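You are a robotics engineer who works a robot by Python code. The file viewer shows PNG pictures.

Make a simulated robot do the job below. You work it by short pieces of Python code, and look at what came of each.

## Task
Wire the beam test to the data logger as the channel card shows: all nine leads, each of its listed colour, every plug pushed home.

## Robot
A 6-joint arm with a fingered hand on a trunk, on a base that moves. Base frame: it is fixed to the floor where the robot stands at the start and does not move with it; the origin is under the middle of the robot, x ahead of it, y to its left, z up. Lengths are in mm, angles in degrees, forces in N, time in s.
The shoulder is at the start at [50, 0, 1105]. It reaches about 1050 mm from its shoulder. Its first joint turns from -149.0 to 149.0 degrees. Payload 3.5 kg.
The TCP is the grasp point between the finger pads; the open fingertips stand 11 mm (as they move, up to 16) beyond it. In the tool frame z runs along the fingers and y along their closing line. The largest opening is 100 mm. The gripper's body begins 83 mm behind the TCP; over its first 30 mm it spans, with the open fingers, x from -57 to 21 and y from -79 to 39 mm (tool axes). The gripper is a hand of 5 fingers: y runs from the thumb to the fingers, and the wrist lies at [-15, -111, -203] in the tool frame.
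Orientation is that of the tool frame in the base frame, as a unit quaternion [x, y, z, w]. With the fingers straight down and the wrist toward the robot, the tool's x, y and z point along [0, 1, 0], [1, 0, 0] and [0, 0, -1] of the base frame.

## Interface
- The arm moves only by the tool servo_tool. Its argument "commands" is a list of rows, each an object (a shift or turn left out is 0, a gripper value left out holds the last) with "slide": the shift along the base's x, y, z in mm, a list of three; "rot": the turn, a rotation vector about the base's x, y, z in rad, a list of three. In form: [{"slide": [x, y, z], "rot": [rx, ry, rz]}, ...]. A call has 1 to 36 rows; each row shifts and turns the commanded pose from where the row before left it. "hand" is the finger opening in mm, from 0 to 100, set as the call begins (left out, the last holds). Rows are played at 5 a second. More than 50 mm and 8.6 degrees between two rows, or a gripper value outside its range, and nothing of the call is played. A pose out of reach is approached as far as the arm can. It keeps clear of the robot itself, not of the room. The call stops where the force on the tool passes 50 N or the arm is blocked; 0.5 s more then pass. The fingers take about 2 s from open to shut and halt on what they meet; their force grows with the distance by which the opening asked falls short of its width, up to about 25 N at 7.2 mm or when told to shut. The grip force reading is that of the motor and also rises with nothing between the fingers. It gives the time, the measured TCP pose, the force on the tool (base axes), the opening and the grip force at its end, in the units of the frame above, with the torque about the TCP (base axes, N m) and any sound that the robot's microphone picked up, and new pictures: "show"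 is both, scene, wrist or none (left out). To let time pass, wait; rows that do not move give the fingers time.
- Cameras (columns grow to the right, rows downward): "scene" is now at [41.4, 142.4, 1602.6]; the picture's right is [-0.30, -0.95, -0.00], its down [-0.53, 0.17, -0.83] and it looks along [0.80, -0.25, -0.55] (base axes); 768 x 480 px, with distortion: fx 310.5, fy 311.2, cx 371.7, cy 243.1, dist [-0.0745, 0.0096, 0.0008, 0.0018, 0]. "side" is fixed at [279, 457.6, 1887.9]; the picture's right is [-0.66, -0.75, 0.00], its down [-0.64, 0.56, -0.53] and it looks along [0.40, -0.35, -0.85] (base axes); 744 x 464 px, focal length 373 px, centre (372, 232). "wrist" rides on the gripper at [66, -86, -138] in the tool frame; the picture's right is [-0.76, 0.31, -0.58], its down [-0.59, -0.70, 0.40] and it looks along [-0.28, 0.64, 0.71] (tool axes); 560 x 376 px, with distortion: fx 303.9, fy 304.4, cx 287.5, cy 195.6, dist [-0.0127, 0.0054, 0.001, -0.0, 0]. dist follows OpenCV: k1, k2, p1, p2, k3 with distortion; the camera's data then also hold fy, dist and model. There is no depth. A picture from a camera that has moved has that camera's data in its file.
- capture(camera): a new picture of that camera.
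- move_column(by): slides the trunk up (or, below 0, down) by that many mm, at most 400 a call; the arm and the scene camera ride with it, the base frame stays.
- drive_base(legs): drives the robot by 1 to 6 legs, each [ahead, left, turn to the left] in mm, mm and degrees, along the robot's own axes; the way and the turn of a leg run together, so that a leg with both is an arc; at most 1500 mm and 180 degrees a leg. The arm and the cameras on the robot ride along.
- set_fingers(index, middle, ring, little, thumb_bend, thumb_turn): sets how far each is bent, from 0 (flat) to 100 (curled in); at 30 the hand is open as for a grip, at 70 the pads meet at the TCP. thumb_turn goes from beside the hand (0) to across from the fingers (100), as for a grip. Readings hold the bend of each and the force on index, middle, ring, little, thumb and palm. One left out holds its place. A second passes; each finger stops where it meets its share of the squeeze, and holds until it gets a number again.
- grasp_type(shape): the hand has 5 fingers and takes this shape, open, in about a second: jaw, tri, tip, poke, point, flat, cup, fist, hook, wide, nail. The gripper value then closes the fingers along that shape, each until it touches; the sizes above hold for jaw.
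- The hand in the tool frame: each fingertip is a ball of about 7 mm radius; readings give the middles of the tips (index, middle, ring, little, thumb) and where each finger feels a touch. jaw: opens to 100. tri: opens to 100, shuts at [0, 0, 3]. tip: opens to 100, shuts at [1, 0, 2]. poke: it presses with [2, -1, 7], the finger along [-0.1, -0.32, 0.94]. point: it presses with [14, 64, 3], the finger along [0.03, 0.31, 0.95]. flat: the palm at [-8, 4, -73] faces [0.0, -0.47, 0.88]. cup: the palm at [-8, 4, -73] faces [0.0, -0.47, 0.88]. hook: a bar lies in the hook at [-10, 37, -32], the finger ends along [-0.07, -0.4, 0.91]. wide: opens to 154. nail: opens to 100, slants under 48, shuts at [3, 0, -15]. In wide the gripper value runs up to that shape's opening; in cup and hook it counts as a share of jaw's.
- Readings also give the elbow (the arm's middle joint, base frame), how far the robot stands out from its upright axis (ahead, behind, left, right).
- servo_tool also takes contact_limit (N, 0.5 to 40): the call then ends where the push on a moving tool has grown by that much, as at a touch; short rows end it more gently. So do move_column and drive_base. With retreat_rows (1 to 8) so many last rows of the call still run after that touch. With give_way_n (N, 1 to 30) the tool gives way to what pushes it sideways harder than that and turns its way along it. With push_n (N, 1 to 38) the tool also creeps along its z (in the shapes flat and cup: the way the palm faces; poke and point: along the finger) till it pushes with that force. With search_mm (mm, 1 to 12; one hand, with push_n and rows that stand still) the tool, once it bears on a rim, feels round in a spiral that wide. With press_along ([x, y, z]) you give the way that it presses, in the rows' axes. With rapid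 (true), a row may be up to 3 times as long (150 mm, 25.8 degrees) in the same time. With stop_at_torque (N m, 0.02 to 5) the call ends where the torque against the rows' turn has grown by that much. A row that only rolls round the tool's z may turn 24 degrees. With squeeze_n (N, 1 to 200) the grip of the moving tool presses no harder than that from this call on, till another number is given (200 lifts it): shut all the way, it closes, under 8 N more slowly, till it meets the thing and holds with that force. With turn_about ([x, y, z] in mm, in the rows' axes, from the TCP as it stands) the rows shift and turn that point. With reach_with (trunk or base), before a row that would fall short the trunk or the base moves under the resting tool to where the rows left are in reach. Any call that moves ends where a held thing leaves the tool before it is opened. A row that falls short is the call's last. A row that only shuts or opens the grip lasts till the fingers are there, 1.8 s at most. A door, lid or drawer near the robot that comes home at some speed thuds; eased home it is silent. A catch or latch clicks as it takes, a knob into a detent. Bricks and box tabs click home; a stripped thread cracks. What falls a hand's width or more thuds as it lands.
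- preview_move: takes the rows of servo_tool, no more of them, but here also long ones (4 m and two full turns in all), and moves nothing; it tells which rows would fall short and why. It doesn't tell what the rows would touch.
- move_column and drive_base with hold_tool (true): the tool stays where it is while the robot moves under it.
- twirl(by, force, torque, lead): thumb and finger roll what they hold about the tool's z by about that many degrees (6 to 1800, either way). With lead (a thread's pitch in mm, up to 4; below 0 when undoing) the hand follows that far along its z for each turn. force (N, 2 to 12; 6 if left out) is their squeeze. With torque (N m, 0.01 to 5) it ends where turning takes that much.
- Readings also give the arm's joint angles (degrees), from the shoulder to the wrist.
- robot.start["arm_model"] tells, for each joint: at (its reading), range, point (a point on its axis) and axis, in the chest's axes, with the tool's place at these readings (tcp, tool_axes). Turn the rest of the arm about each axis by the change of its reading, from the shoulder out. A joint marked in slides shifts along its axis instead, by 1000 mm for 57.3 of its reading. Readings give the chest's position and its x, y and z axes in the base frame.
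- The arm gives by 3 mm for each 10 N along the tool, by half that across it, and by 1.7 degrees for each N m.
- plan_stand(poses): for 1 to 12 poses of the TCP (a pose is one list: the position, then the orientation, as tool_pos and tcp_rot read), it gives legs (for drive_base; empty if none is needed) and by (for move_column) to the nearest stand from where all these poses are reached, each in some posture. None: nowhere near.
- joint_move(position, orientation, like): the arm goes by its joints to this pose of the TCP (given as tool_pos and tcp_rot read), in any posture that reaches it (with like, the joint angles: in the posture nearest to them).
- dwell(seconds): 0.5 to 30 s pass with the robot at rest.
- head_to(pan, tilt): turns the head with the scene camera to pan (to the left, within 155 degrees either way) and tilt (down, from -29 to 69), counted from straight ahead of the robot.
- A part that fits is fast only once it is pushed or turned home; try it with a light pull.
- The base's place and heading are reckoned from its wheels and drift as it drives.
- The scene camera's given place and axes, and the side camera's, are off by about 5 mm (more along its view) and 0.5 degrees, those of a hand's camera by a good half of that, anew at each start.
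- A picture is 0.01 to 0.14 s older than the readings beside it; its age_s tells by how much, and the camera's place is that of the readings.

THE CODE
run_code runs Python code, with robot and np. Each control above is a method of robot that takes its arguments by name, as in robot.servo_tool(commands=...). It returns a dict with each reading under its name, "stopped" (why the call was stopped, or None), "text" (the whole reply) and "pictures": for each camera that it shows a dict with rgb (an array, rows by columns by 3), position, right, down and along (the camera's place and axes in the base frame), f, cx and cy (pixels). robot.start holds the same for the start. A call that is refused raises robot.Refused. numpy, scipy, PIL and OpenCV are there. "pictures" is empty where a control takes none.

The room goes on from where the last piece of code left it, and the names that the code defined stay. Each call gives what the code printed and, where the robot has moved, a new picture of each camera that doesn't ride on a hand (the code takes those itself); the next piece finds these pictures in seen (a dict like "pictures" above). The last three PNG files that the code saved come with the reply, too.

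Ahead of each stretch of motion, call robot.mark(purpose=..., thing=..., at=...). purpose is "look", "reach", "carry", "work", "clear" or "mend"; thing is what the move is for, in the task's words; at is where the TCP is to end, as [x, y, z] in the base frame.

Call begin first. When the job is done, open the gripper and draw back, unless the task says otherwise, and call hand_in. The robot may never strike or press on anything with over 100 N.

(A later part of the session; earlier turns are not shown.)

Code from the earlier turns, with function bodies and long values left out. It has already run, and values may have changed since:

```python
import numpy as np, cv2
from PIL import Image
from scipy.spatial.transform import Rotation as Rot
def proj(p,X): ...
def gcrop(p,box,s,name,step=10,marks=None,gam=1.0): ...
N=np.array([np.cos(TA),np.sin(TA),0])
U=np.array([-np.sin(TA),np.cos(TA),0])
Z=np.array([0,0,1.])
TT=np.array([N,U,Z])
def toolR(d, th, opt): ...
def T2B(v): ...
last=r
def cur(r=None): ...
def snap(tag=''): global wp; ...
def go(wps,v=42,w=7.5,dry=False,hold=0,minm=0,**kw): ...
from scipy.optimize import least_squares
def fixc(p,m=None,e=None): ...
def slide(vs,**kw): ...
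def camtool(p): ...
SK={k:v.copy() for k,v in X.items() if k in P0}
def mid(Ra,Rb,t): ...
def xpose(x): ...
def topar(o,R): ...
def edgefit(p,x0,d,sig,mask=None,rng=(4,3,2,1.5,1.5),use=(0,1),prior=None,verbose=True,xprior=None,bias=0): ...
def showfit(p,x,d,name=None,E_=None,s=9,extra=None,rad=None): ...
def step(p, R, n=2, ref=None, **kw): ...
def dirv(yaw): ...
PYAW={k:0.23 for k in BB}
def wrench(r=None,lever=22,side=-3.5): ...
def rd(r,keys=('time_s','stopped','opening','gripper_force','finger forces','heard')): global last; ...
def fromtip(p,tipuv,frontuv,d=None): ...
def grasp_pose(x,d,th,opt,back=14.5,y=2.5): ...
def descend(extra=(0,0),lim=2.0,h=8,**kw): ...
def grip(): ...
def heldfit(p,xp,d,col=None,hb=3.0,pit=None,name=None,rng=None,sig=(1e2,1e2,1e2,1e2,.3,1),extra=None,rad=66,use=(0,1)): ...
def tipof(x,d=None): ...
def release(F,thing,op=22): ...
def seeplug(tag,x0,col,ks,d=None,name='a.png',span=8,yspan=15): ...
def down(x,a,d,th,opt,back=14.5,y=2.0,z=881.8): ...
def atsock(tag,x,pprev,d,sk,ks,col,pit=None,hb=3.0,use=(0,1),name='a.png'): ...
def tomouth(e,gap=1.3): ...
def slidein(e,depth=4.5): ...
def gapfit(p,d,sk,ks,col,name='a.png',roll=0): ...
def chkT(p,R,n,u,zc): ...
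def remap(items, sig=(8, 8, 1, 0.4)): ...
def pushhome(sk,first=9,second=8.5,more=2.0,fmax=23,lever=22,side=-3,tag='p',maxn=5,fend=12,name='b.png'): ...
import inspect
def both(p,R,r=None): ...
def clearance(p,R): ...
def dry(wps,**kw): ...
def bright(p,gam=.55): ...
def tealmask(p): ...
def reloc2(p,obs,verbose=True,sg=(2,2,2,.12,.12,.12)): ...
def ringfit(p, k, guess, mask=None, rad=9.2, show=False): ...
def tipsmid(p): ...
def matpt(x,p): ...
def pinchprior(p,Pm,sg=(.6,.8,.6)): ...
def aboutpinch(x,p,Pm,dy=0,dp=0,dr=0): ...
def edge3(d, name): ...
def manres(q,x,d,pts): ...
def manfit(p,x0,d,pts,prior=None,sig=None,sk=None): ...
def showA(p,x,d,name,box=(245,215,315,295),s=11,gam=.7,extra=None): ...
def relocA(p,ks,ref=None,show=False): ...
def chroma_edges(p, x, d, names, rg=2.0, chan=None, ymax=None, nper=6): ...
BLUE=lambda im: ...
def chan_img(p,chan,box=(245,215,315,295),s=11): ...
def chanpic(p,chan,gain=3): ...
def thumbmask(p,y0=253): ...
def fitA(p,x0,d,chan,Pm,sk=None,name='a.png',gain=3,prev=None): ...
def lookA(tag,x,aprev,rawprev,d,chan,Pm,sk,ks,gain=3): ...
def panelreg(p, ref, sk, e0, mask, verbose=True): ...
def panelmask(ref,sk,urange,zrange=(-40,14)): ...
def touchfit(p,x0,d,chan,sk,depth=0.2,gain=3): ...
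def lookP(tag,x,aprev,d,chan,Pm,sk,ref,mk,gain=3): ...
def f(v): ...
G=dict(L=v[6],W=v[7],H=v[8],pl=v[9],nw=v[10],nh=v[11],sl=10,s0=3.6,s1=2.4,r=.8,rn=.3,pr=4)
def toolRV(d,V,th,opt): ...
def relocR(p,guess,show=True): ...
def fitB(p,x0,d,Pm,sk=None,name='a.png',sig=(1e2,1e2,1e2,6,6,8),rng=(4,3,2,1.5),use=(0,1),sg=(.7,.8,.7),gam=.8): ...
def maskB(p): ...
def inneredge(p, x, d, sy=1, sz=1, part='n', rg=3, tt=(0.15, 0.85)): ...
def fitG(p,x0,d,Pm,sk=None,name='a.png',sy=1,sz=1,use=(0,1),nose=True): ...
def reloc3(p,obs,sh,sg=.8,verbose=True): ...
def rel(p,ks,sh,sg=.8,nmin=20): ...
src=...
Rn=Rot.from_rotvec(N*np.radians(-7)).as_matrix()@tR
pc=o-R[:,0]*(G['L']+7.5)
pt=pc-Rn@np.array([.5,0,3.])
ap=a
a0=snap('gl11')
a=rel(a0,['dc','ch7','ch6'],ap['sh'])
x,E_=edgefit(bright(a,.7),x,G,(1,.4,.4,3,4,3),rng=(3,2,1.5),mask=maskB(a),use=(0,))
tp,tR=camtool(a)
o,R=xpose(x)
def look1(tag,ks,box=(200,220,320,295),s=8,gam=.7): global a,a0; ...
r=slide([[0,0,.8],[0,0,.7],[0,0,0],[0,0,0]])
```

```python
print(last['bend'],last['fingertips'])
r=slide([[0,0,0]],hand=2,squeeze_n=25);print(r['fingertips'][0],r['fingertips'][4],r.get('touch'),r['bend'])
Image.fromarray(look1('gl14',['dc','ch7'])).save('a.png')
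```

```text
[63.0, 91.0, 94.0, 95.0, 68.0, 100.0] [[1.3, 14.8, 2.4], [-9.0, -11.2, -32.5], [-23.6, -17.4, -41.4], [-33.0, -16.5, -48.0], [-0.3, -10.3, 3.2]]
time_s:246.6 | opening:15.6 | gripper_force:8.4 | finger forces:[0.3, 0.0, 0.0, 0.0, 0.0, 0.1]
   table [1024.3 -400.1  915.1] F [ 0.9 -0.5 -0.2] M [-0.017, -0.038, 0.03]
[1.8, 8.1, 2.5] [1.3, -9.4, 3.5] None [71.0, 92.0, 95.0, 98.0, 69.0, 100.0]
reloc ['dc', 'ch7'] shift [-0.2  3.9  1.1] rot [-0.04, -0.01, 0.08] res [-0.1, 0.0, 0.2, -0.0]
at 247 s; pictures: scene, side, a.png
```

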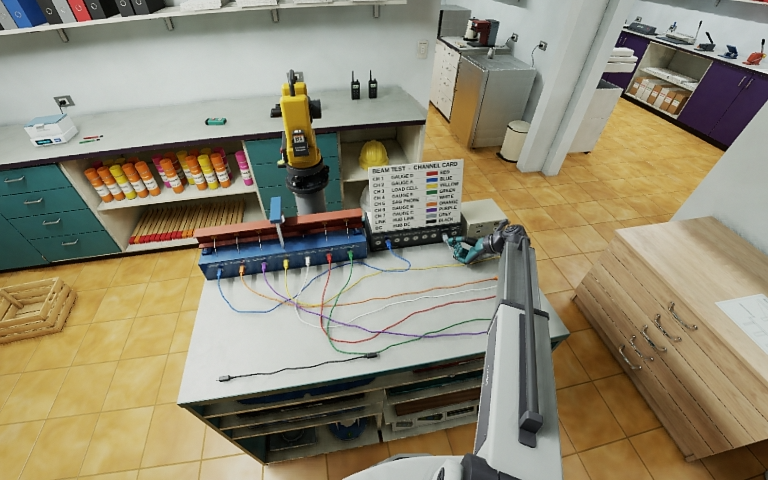

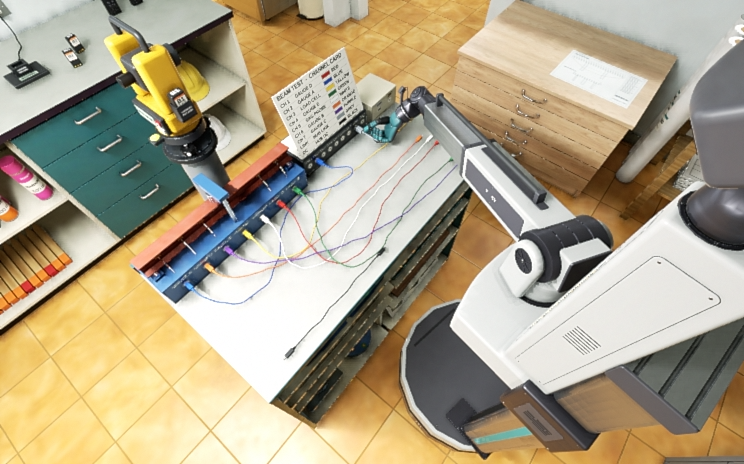

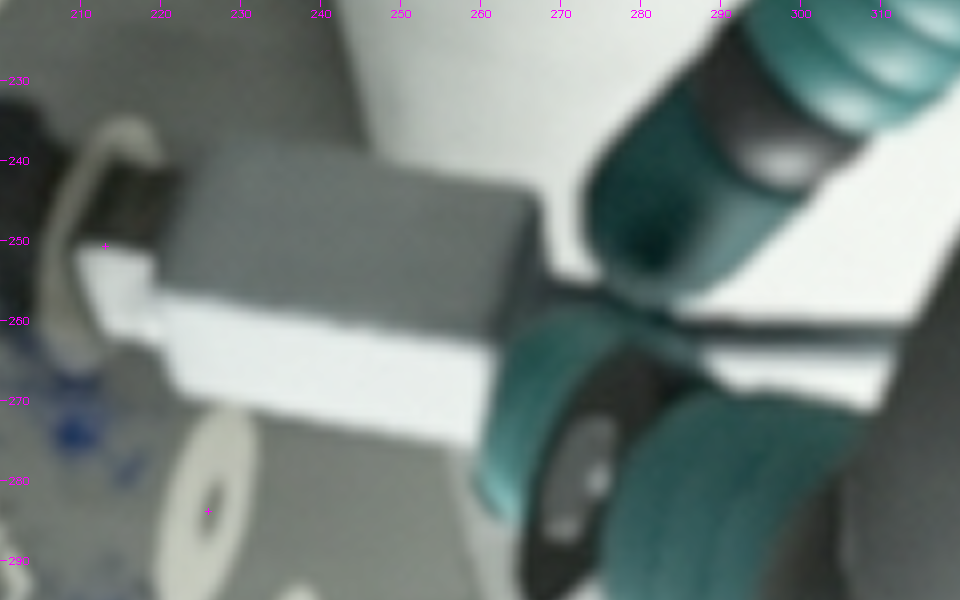

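```python
def mouthwrench(sk,p):
    r=p['r'];F=TT@np.array(r.get('mean force',r['force']));M=TT@np.array(r['moment'])*1000;rv_=TT@(SK[sk]-camtool(p)[0]);C=M-np.cross(rv_,F)
    print('   F',F,'r',rv_,'couple',np.round(C),'tips',r['fingertips'][0],r['fingertips'][4],r['finger forces'][0],r['finger forces'][4],r.get('touch'));return F,C
robot.mark(purpose='work',thing='grey lead, left plug',at=list(cur()[0]+T2B([9,0,0])))
ims=[]
for s_ in(3.5,3.5):
    r=robot.servo_tool(commands=[{'slide':[float(v) for v in T2B([s_/2,0,0])]}]*2+[{'slide':[0,0,0]}]);rd(r)
    ims.append(look1('gl15',['dc','ch7'],s=7));F,C=mouthwrench('link',a)
    if r.get('heard') or -F[0]>8: break
Image.fromarray(np.hstack(ims)).save('a.png')
```

```text
time_s:248.1 | opening:0.0 | gripper_force:0.9 | finger forces:[0.1, 0.0, 0.1, 0.1, 4.6, 0.0]
reloc ['dc', 'ch7'] shift [-1.3  5.3  0.6] rot [-0.06, 0.03, 0.08] res [-0.0, 0.1, 0.1, -0.1]
   F [-4.  -0.5  0. ] r [42.4  5.5 -1.1] couple [ 2.  5. -1.] tips [2.6, 5.7, 1.6] [0.2, -4.2, 2.9] 0.1 4.6 [None, None, None, None, [3.6, -4.2, 6.2]]
time_s:249.6 | opening:4.7 | gripper_force:0.1 | finger forces:[4.9, 0.0, 0.0, 0.0, 0.7, 0.1]
reloc ['dc', 'ch7'] shift [-0.   4.3  0.8] rot [-0.06, -0.05, 0.02] res [-0.2, -0.0, 0.2, -0.0]
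   F [-5.4 -0.7 -0.1] r [39.   4.9 -0.7] couple [-23.  27.  32.] tips [0.6, 9.6, 2.7] [0.6, -9.9, 2.9] 4.9 0.7 [[3.8, 9.9, 6.5], None, None, None, [2.6, -4.3, 5.9]]
at 250 s; pictures: scene, side, a.png
```

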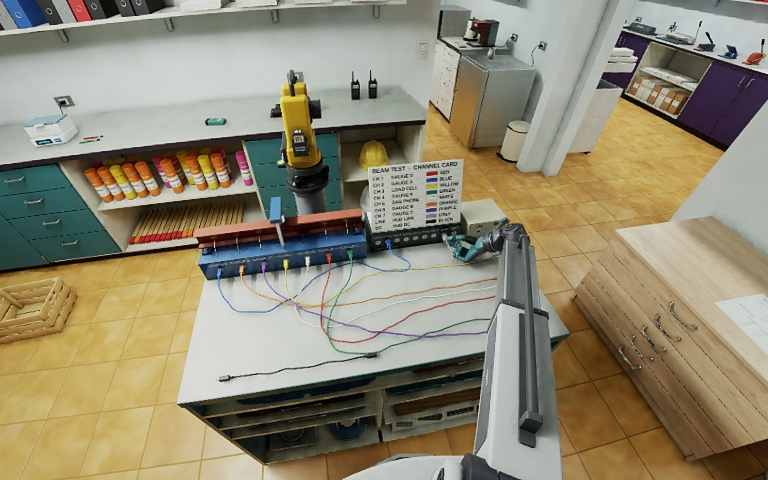

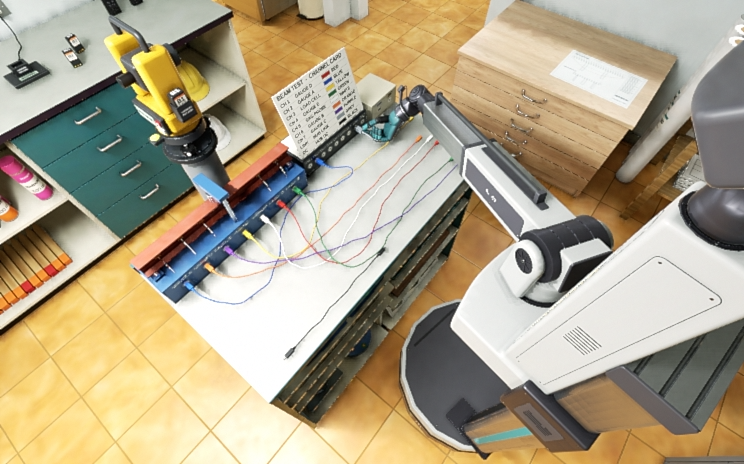

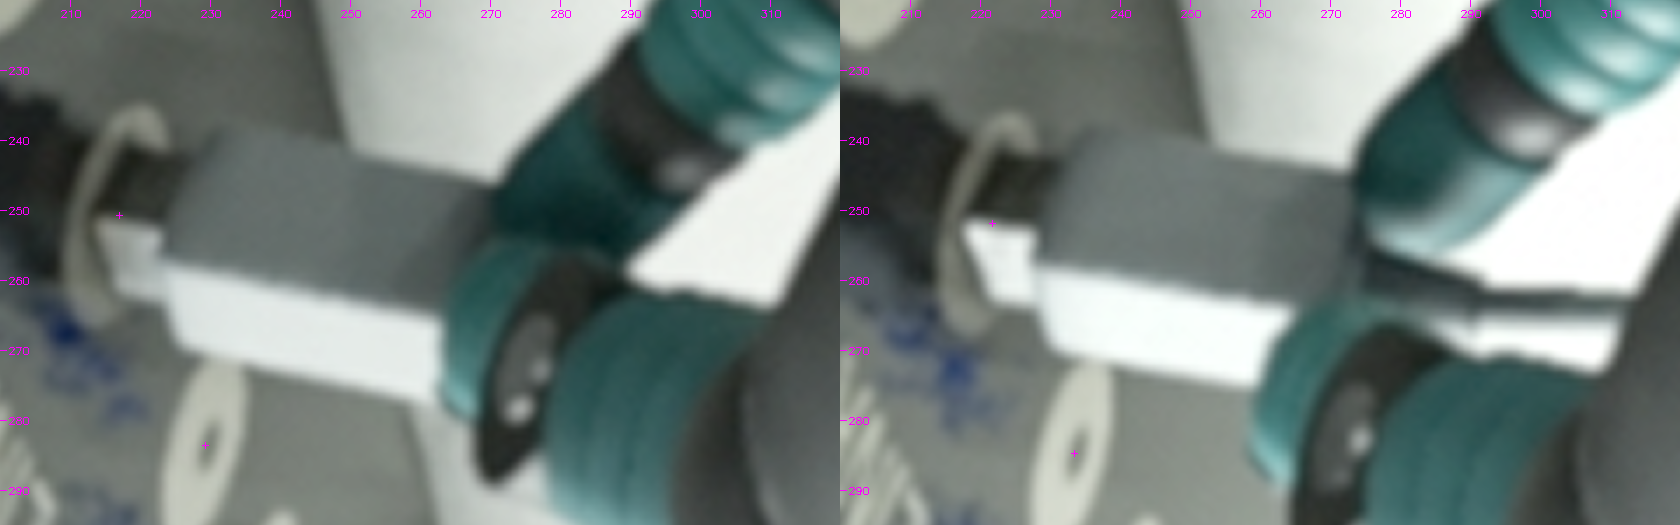

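```python
ims=[];corr=np.zeros(3)
for s_ in(3.5,3,2.5,2.5):
    r=robot.servo_tool(commands=[{'slide':[float(v) for v in T2B(np.array([s_/2,0,0])+corr/2)]}]*2+[{'slide':[0,0,0]}]);rd(r)
    ims.append(look1('gl16',['dc','ch7'],s=6));F,C=mouthwrench('link',a)
    corr=np.array([0,np.clip(-C[2]/33,-3,3)*.3*-1*-1,np.clip(-C[1]/33,-3,3)*.3*-1])*0
    if r.get('heard') or -F[0]>17 or np.abs(C[1:]).max()>90: break
while len(ims)%2: ims.append(ims[0]*0)
Image.fromarray(np.vstack([np.hstack(ims[i:i+2]) for i in range(0,len(ims),2)])).save('a.png')
```

```text
time_s:250.8 | opening:5.9 | gripper_force:0.0 | finger forces:[11.0, 0.0, 0.1, 0.1, 4.2, 0.0]
reloc ['dc', 'ch7'] shift [-0.5  3.7  0.3] rot [-0.04, 0.02, 0.05] res [-0.1, -0.0, 0.1, 0.0]
   F [-8.8 -1.8  0. ] r [36.8  5.8 -0.4] couple [-29.  53.  57.] tips [2.1, 5.9, 1.2] [-0.9, -10.9, 4.0] 11.0 4.2 [[1.7, 7.4, 6.4], None, None, None, [0.7, -6.3, 6.3]]
time_s:251.9 | opening:5.1 | gripper_force:0.1 | finger forces:[14.5, 0.1, 0.1, 0.0, 8.1, 0.1]
reloc ['dc', 'ch7'] shift [-0.3  5.1  0.7] rot [-0.03, -0.02, 0.03] res [-0.1, 0.2, 0.1, -0.2]
   F [-12.2  -2.4   0.4] r [35.4  6.8 -0.4] couple [-71.  73.  32.] tips [2.1, 5.9, 1.2] [-2.6, -11.9, 3.1] 14.5 8.1 [[-0.3, 7.3, 6.1], None, None, None, [-0.7, -7.4, 4.8]]
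time_s:253.0 | opening:4.0 | gripper_force:0.0 | finger forces:[8.9, 0.0, 0.0, 0.0, 14.3, 0.0]
reloc ['dc', 'ch7'] shift [-0.5  5.3  0.4] rot [-0.02, 0.01, 0.01] res [0.0, 0.0, 0.0, -0.0]
   F [-6.7 -6.4  0.5] r [30.2  7.5 -0.8] couple [ 39.  -8. 143.] tips [2.1, 5.9, 1.2] [4.7, -5.9, 1.8] 8.9 14.3 [[-2.7, 7.0, 7.6], None, None, None, [0.7, -5.9, 8.8]]
at 253 s; pictures: scene, side, a.png
```

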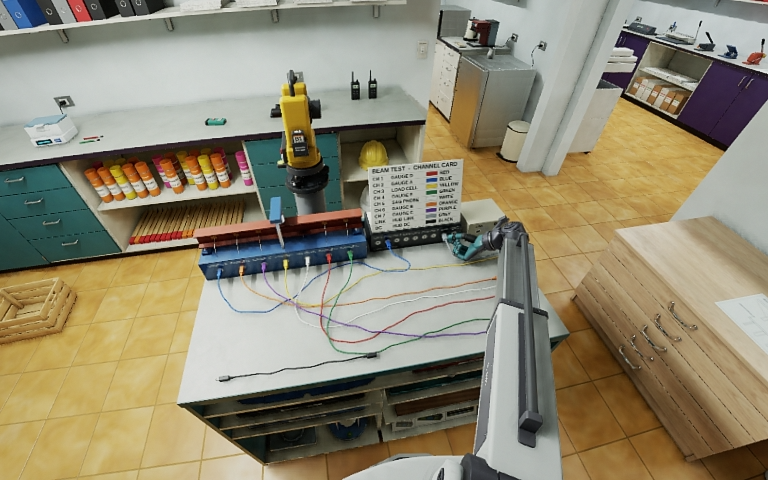

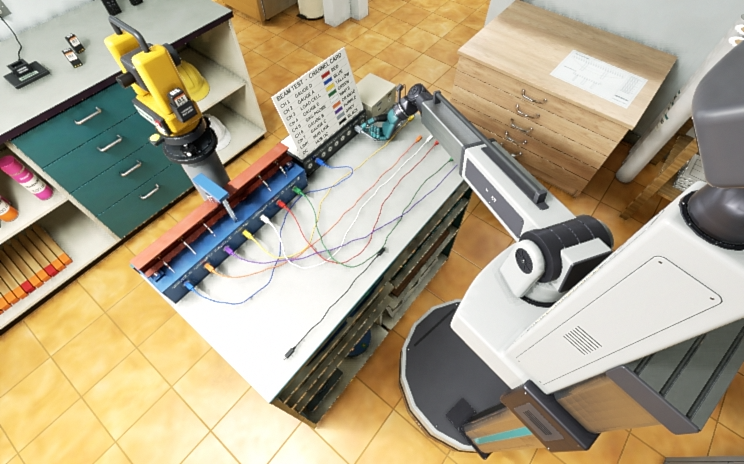

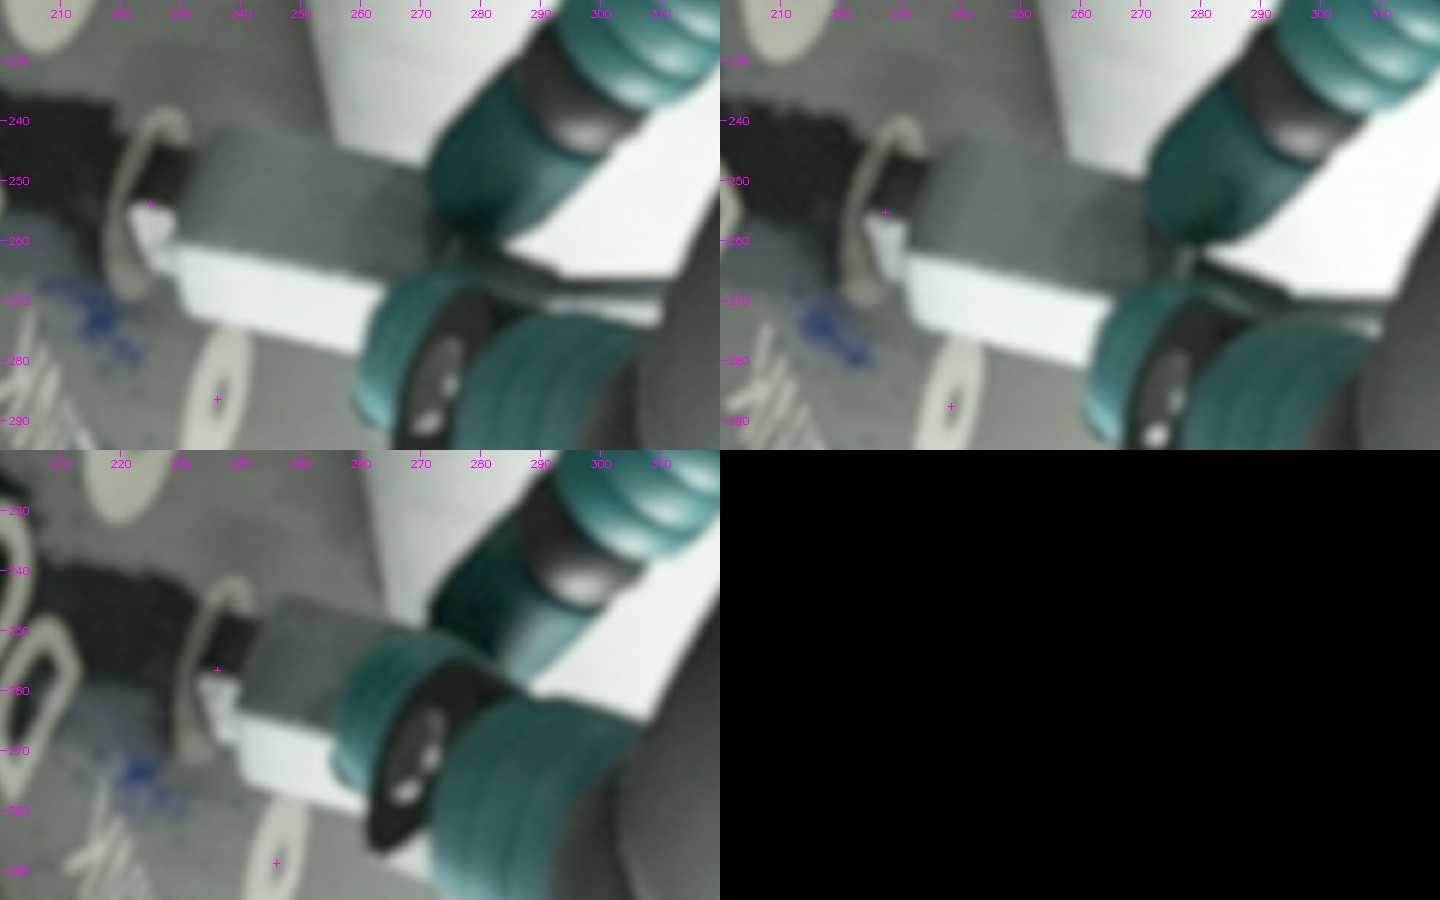

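```python
robot.mark(purpose='mend',thing='grey lead, left plug',at=list(cur()[0]+T2B([-11,5,0])))
r=slide([[-2.5,-2,0],[-5.5,-.5,0],[-6,1,0],[-1,3.5,0],[0,3,0]]);print(r['fingertips'][0],r['fingertips'][4],r.get('touch'),r['bend'])
im=look1('gl17',['dc','ch7','ch6']);mouthwrench('link',a)
x0=np.r_[TT@SK['link']+[-4.3,0,0],0,0,90];x,E_=edgefit(bright(a,.7),x0,G,(1.5,.4,.4,3,4,3),rng=(3,2,1.5),mask=maskB(a),use=(0,));showfit(bright(a,.7),x,G,'a.png',E_,rad=80)
tp,tR=camtool(a);print('pinch in plug',matpt(x,a),'tips rel mouth',TT@(tp+tR@np.array(r['fingertips'][0])-SK['link']),TT@(tp+tR@np.array(r['fingertips'][4])-SK['link']),topar(tp,tR),'pin dir in tool',tR.T@N)
```

```text
time_s:255.0 | opening:5.3 | gripper_force:0.0 | finger forces:[0.2, 0.1, 0.0, 0.1, 0.1, 0.0]
   table [1025.  -396.1  914.8] F [ 0.5 -0.1 -1.1] M [-0.016, 0.023, 0.04]
[2.2, 9.8, 1.8] [-0.2, -9.0, 3.5] None [68.0, 91.0, 94.0, 96.0, 68.0, 100.0]
reloc ['dc', 'ch7', 'ch6'] shift [-0.1  5.4  0.8] rot [-0.02, -0.02, 0.05] res [-0.1, 0.1, 0.1, -0.3, -0.0, 0.2]
   F [ 0.5 -0.1 -1.1] r [42.6 -0.7  0.2] couple [-17. -24.  44.] tips [2.2, 9.8, 1.8] [-0.2, -9.0, 3.5] 0.2 0.1 None
gl17 fit [1061.4 -390.9  917.4    0.8   -2.2   94.5] sd [0.2 0.3 0.2 1.3 0.9 1.6] n 62 med|e| 0.14 mean -0.04
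pinch in plug [-34.9  -2.5  -2.3] tips rel mouth [-40.4   0.2 -10.2] [-39.9   3.7   8.5] [1023.9 -390.1  917.   -42.2   -1.4  -94. ] pin dir in tool [ 0.7 -0.1  0.7]
at 255 s; pictures: scene, side, a.png
```

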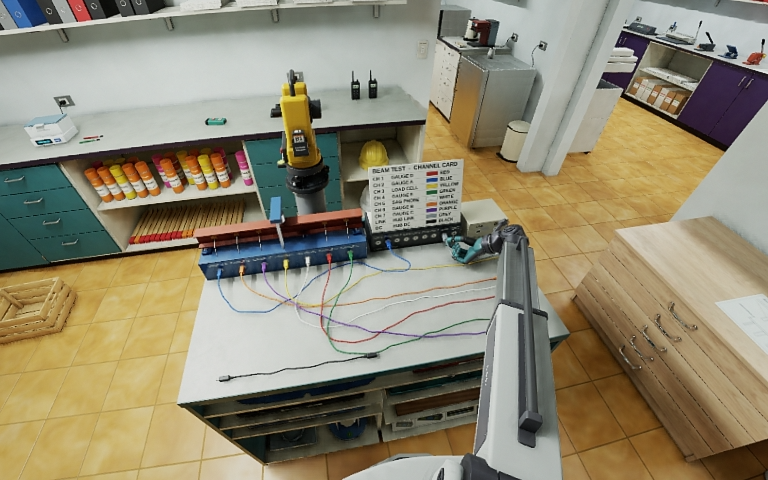

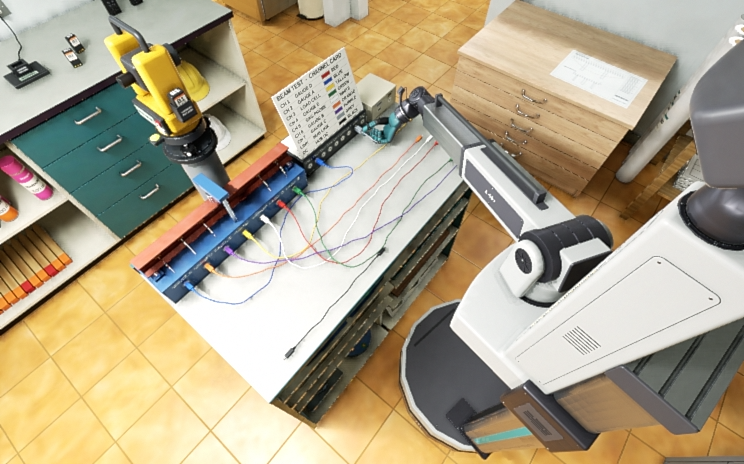

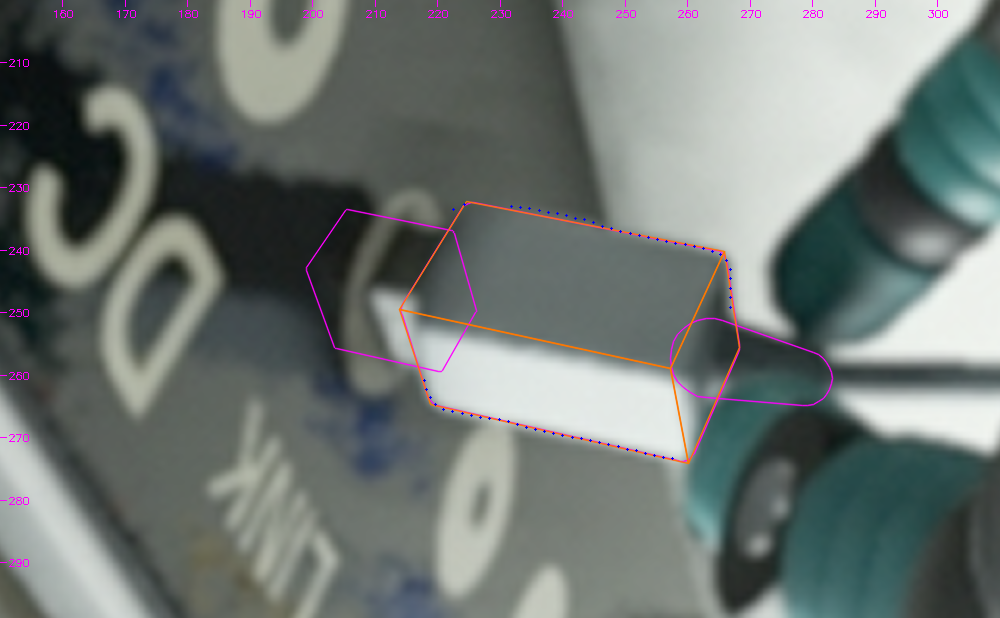

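```python
robot.mark(purpose='work',thing='grey lead, left plug',at=list(cur()[0]+T2B([8,0,2])))
ims=[];corr=np.array([0,0,2.5])
for s_ in(7,3.5,3,2.5,2.5):
    n=int(np.ceil(s_/2.4));rows=[np.array([s_/n,0,0])+(corr if j==0 else 0) for j in range(n)]+[np.zeros(3)]
    r=robot.servo_tool(commands=[{'slide':[float(v) for v in T2B(q)]} for q in rows]);rd(r)
    ims.append(look1('gl18',['dc','ch7'],s=6));F,C=mouthwrench('link',a)
    ru=(TT@(SK['link']-camtool(a)[0]))[1]
    corr=np.array([0,np.clip(ru+.5,-1.5,1.5)*.6,0])
    if r.get('heard') or -F[0]>20 or np.abs(C[1:]).max()>110 or abs(F[1])>4: break
while len(ims)%2: ims.append(ims[0]*0)
Image.fromarray(np.vstack([np.hstack(ims[i:i+2]) for i in range(0,len(ims),2)])).save('a.png')
```

```text
time_s:256.6 | opening:16.5 | gripper_force:0.0 | finger forces:[6.0, 0.0, 0.0, 0.1, 1.3, 0.1]
reloc ['dc', 'ch7'] shift [0.6 5.7 0.8] rot [-0.05, -0.03, -0.0] res [-0.1, 0.1, 0.1, -0.1]
   F [-6.1 -0.8 -0.8] r [38.3 -0.3 -2.9] couple [-1. -7. 52.] tips [1.1, 10.2, 1.8] [-0.2, -9.0, 3.5] 6.0 1.3 [[4.1, 9.2, 5.2], None, None, None, [4.0, -4.3, 5.9]]
time_s:257.6 | opening:13.7 | gripper_force:0.0 | finger forces:[13.7, 0.1, 0.0, 0.0, 2.8, 0.0]
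reloc ['dc', 'ch7'] shift [-0.1  4.8  0.8] rot [0.01, 0.02, 0.06] res [-0.1, -0.1, 0.1, 0.1]
   F [-13.5  -0.6  -0.5] r [37.   0.  -2.4] couple [55. 71. 54.] tips [1.6, 7.9, 2.5] [-0.4, -9.8, 3.9] 13.7 2.8 [[4.3, 6.6, 4.6], None, None, None, [2.8, -5.9, 7.6]]
time_s:258.6 | opening:5.6 | gripper_force:0.0 | finger forces:[17.8, 0.1, 0.0, 0.0, 3.9, 0.0]
reloc ['dc', 'ch7'] shift [-0.2  5.2  0.9] rot [0.01, 0.0, -0.01] res [0.0, 0.0, -0.0, -0.0]
   F [-16.2  -1.2   0.3] r [35.9  0.3 -1.8] couple [-33.  70.  88.] tips [1.8, 7.2, 1.0] [-0.9, -9.8, 3.4] 17.8 3.9 [[4.1, 5.7, 3.6], None, None, None, [2.5, -6.8, 6.0]]
time_s:259.7 | opening:5.6 | gripper_force:0.1 | finger forces:[19.9, 0.0, 0.0, 0.1, 5.1, 0.1]
reloc ['dc', 'ch7'] shift [-1.2  5.2 -0.1] rot [-0.04, 0.04, 0.02] res [0.1, -0.0, -0.0, -0.0]
   F [-19.   -2.9  -0.1] r [34.6  0.2 -1.9] couple [  6.  73. 105.] tips [2.5, 7.1, 2.4] [-0.9, -9.8, 3.4] 19.9 5.1 [[2.4, 6.4, 4.0], None, None, None, [3.0, -5.5, 5.6]]
time_s:260.6 | opening:5.9 | gripper_force:0.2 | finger forces:[23.3, 0.0, 0.0, 0.0, 6.9, 0.1] | heard:snap
reloc ['dc', 'ch7'] shift [-1.   5.2  0.5] rot [0.06, -0.01, -0.04] res [0.0, -0.0, -0.1, 0.1]
   F [-21.6  -3.4  -0.6] r [33.   0.9 -1.7] couple [-10.  18. 115.] tips [2.5, 7.1, 2.4] [-0.9, -9.8, 3.4] 23.3 6.9 [[2.7, 6.0, 3.9], None, None, None, [2.4, -6.2, 5.9]]
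at 261 s; pictures: scene, side, a.png
```

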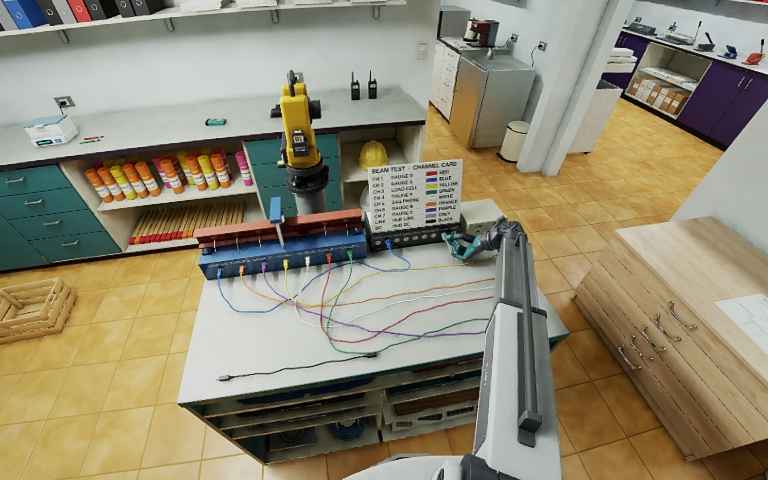

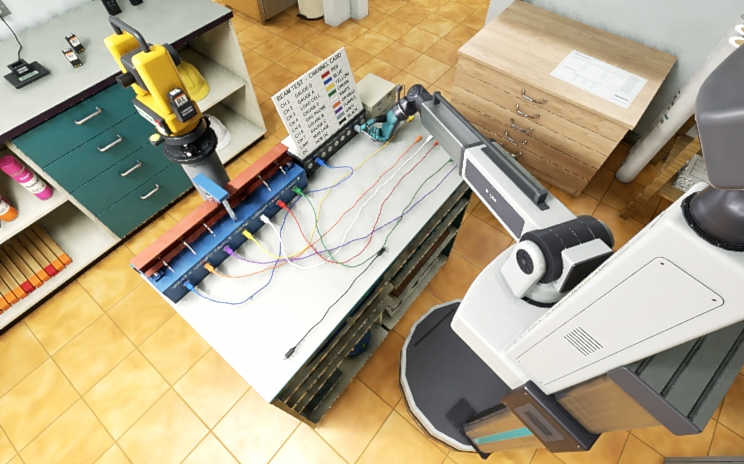

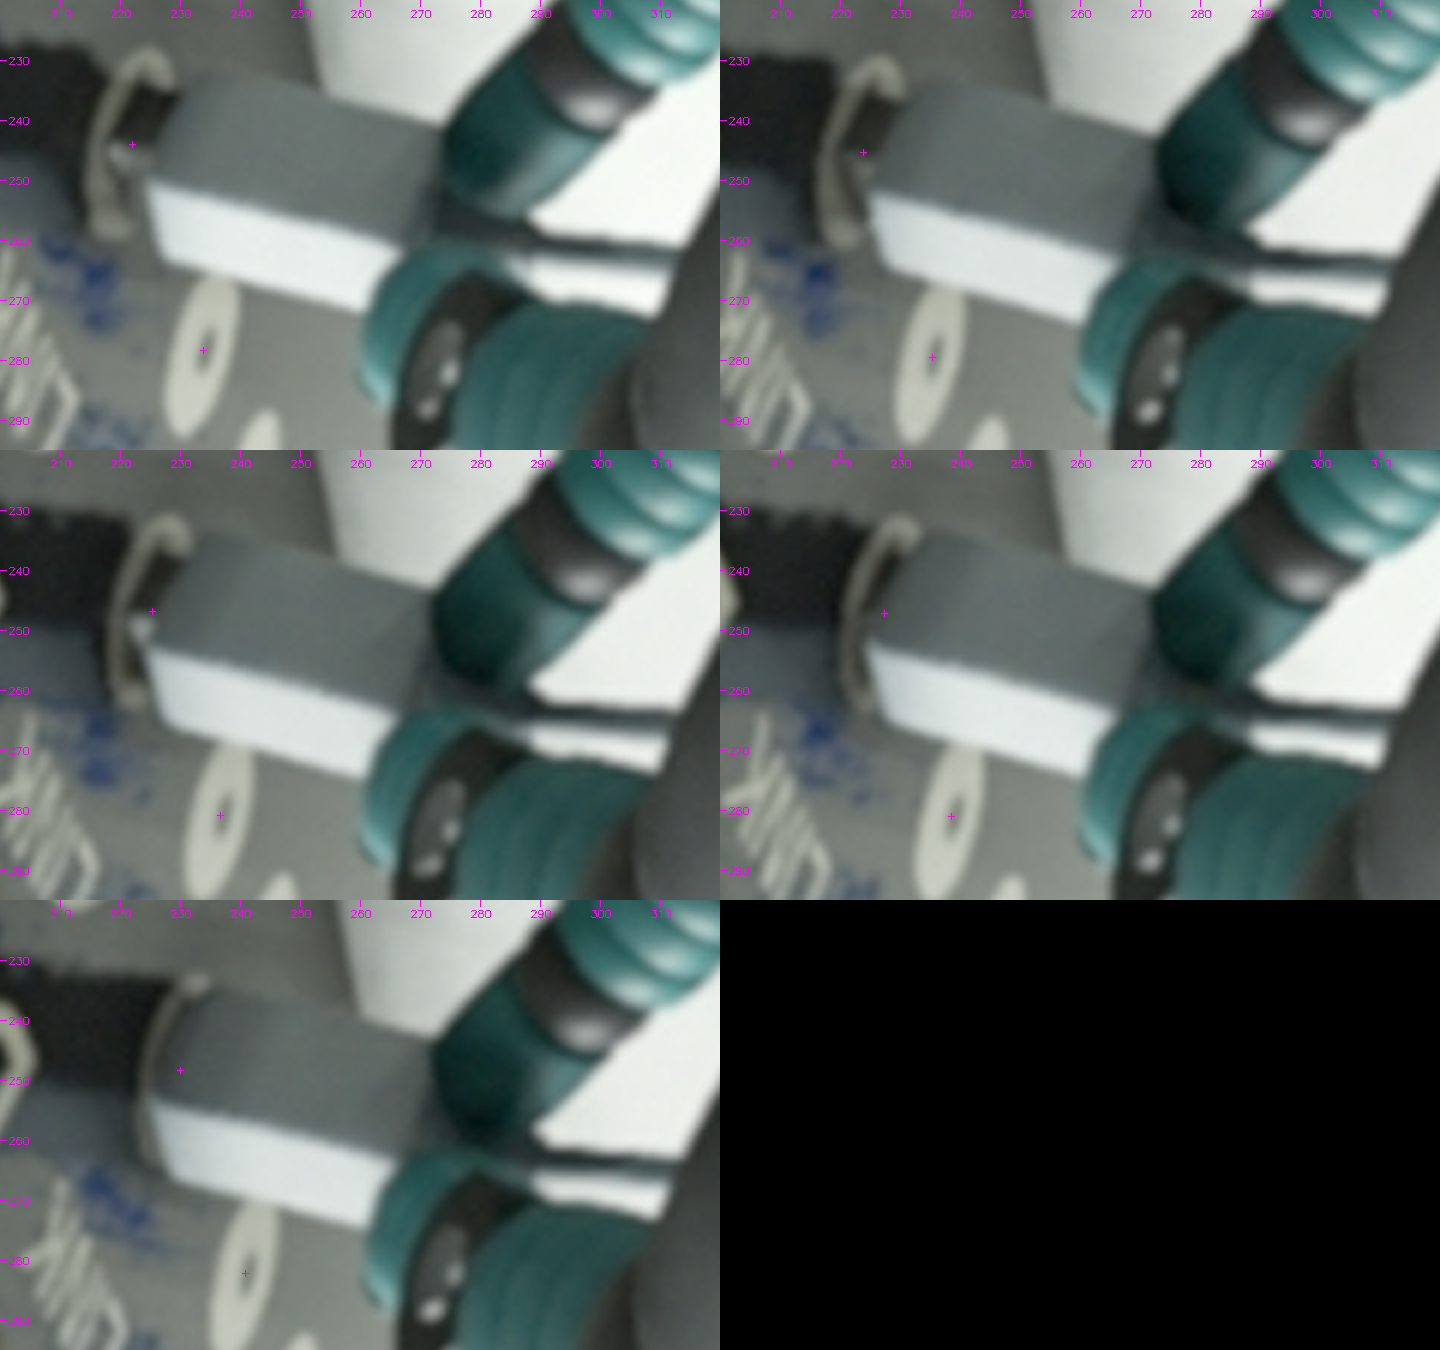

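```python
def gapG(p,sk,name='a.png',d=None,roll=90,sig=(3,.4,.4,2,2,3),g0=-.5):
    d=d or G;x0=np.r_[TT@SK[sk]+[g0,0,0],PYAW[sk],0,roll];pb=bright(p,.7);x,E_=edgefit(pb,x0,d,sig,rng=(3,2,1.5),mask=maskB(p),use=(0,));print('gap',round((TT@SK[sk])[0]-x[0],1))
    if name: showfit(pb,x,d,name,E_,rad=70)
    return x
gapG(a,'link',sig=(3,.4,.4,2,2,3),g0=-1)
gcrop(bright(a,.6),(210,222,290,277),14,'b.png',step=5,marks=proj(fixc(a),[SK['link']+U*i*7.1+Z*j*7.1 for i in(-1,1) for j in(-1,1)]));
```

```text
gl18 fit [1065.7 -390.5  918.    -1.2   -2.9   93.1] sd [0.2 0.3 0.2 1.5 1.  1.6] n 45 med|e| 0.17 mean -0.12
gap 0.8
at 261 s; pictures: a.png, b.png
```

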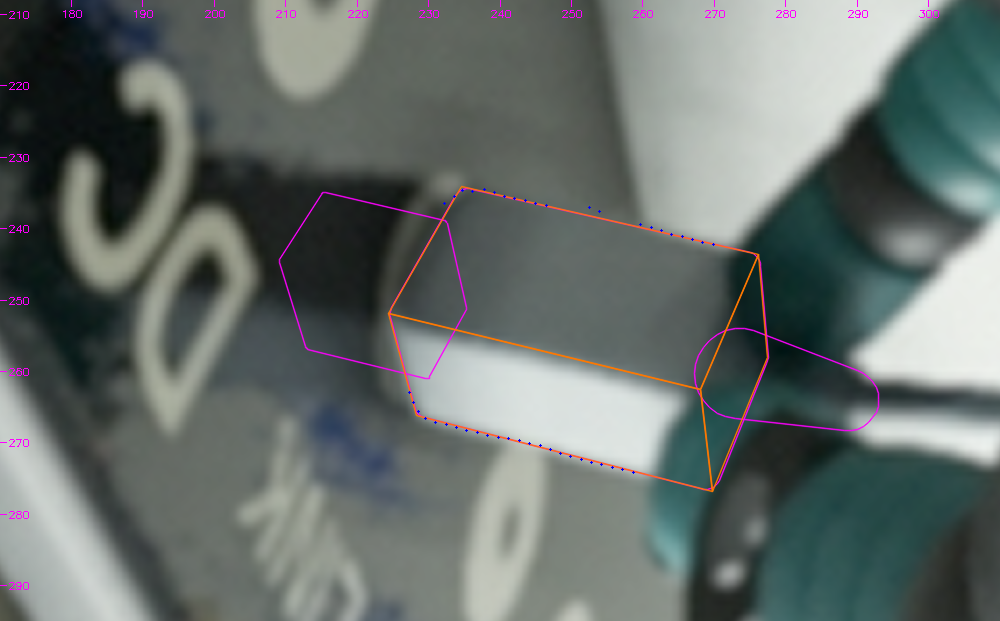

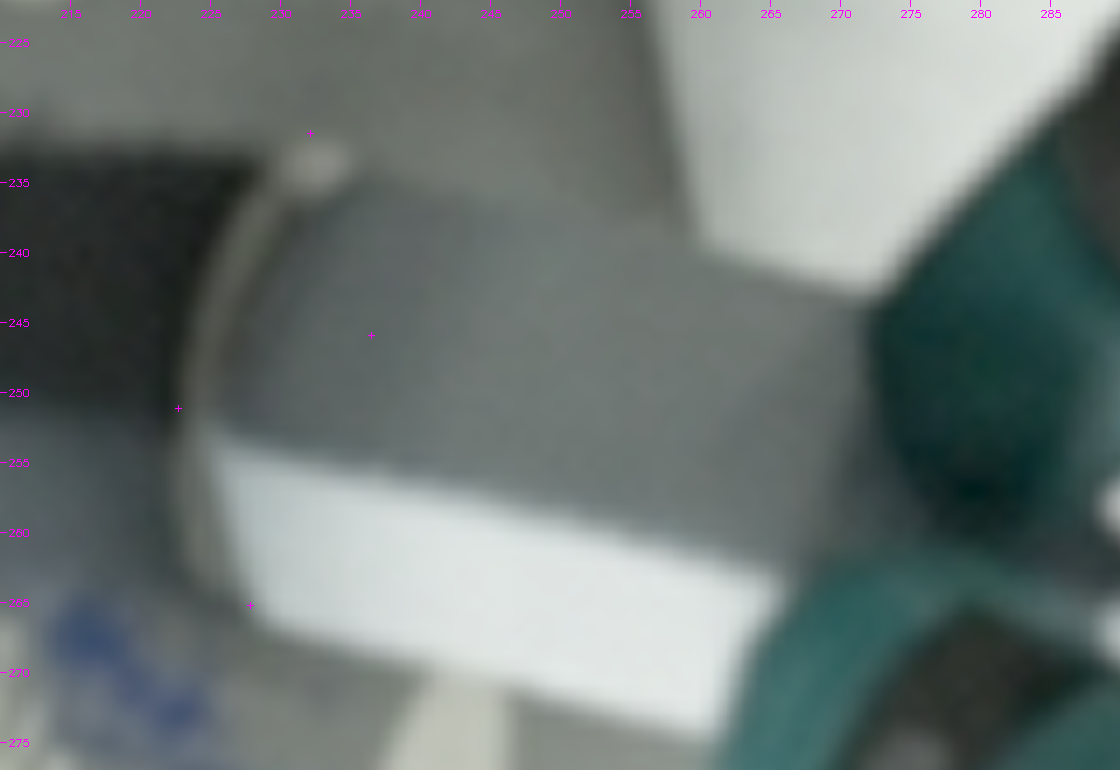

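```python
r=slide([[1.0,-.5,0],[.8,-.4,0],[0,0,0]])
im=look1('gl19',['dc','ch7'],s=6);F,C=mouthwrench('link',a);gapG(a,'link',g0=-.5)
```

```text
time_s:261.2 | opening:5.0 | gripper_force:0.2 | finger forces:[24.2, 0.1, 0.0, 0.0, 8.6, 0.0]
   table [1035.6 -397.8  918.1] F [-26.3  -4.4  -0.7] M [0.007, 0.039, 0.01]
reloc ['dc', 'ch7'] shift [-1.4  5.7 -0.3] rot [-0.06, 0.02, 0.0] res [0.0, 0.1, -0.0, -0.1]
   F [-26.3  -4.4  -0.7] r [32.5  1.9 -2. ] couple [ 17. -36. 103.] tips [2.5, 7.1, 2.4] [-1.1, -9.7, 3.4] 24.2 8.6 [[3.0, 5.4, 3.6], None, None, None, [3.1, -6.9, 6.5]]
gl19 fit [1066.  -390.6  917.8   -1.1   -2.5   94.2] sd [0.2 0.3 0.2 1.5 1.  1.7] n 44 med|e| 0.18 mean -0.11
gap 0.5
at 261 s; pictures: scene, side, a.png
```

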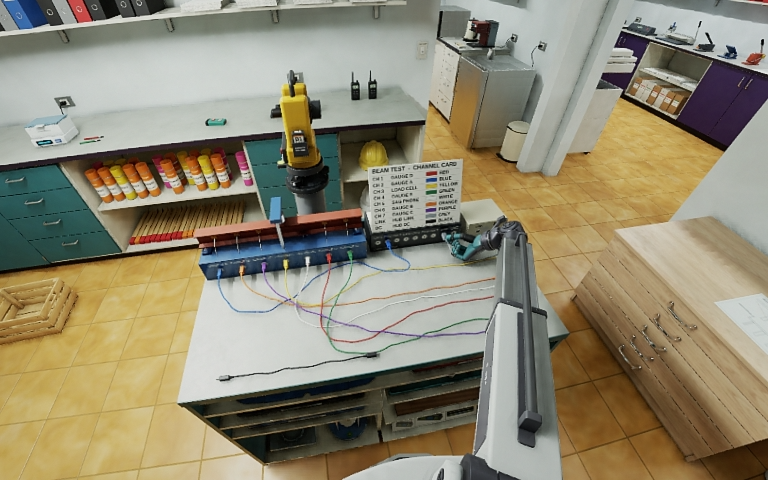

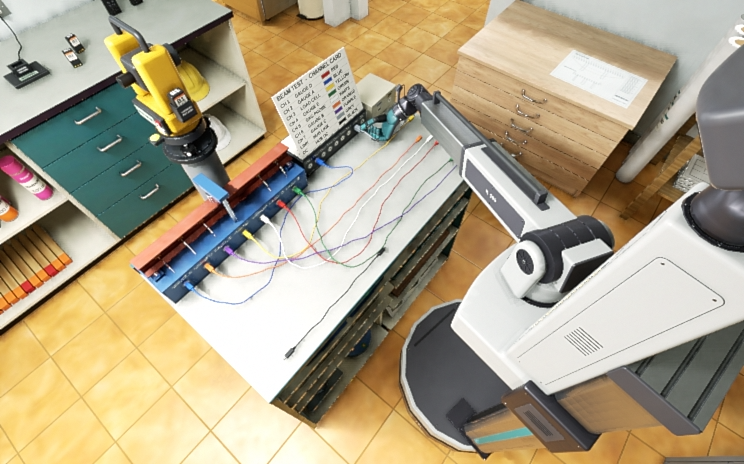

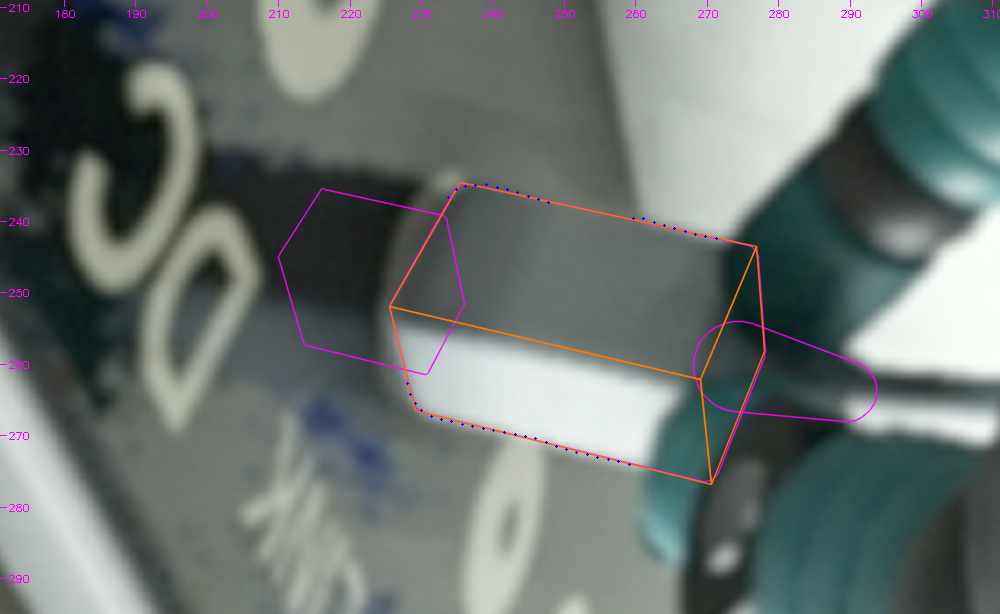

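```python
p0,R_0=cur();RA=toolR(dirv(-91),43,'A')
robot.mark(purpose='clear',thing='grey lead, left plug',at=list(p0+T2B([-22,-30,12])))
slide([[-6,0,0],[-6,0,0],[-3,-3,0],[-3,-12,1]],hand=19)
p0,R_0=cur()
wps=[(p0+T2B([-6,-18,10]),R_0),(T2B([1000,-455,975]),mid(R_0,RA,.3))]
dry(wps)
robot.mark(purpose='reach',thing='grey lead, right plug',at=list(T2B([991,-530,884])))
go(wps)
a0=snap('gr1');gcrop(bright(a0,.85),(0,0,560,376),2.4,'b.png',step=20,marks=proj(fixc(a0),list(SK.values())))
sc=robot.capture(camera='scene')['pictures']['scene'];sd_=robot.capture(camera='side')['pictures']['side']
Image.fromarray(np.hstack([gcrop(sc,(400,215,540,335),6,None),gcrop(sd_,(335,90,475,210),6,None)])).save('c.png')
```

```text
time_s:262.5 | opening:16.7 | gripper_force:0.1 | finger forces:[0.0, 0.1, 0.1, 0.0, 0.1, 0.1]
   table [1027.4 -411.1  919.8] F [ 0.9 -0.4 -0.6] M [-0.016, 0.023, 0.0]
9 [(18.5, 'table', 2), (30.9, 'table', 2), (42.5, 'table', 2), (45.6, 'hub', 2), (45.6, 'hub', 2), (44.7, 'hub', 2), (42.9, 'hub', 2), (40.7, 'hub', 2), (39.5, 'hub', 2)]
[[50, -78, 86], [38, -85, 74], [26, -87, 61], [20, -87, 55]] margin 14
every row is in reach
fingertips at the last pose, as now bent (base frame): [[1070.0, -270.0, 960.0], [1054.0, -284.0, 1001.0], [1039.0, -292.0, 1007.0], [1030.0, -300.0, 1009.0], [1060.0, -252.0, 987.0]]
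time_s:265.1 | opening:18.9 | gripper_force:0.1 | finger forces:[0.0, 0.0, 0.1, 0.1, 0.0, 0.1]
   table [ 998.2 -453.1  974.4] err [-1.8  1.9 -0.6] [ 0.  -0.3 -0.1] F [ 0.4 -0.4  0.7]
at 266 s; pictures: scene, side, b.png, c.png
```

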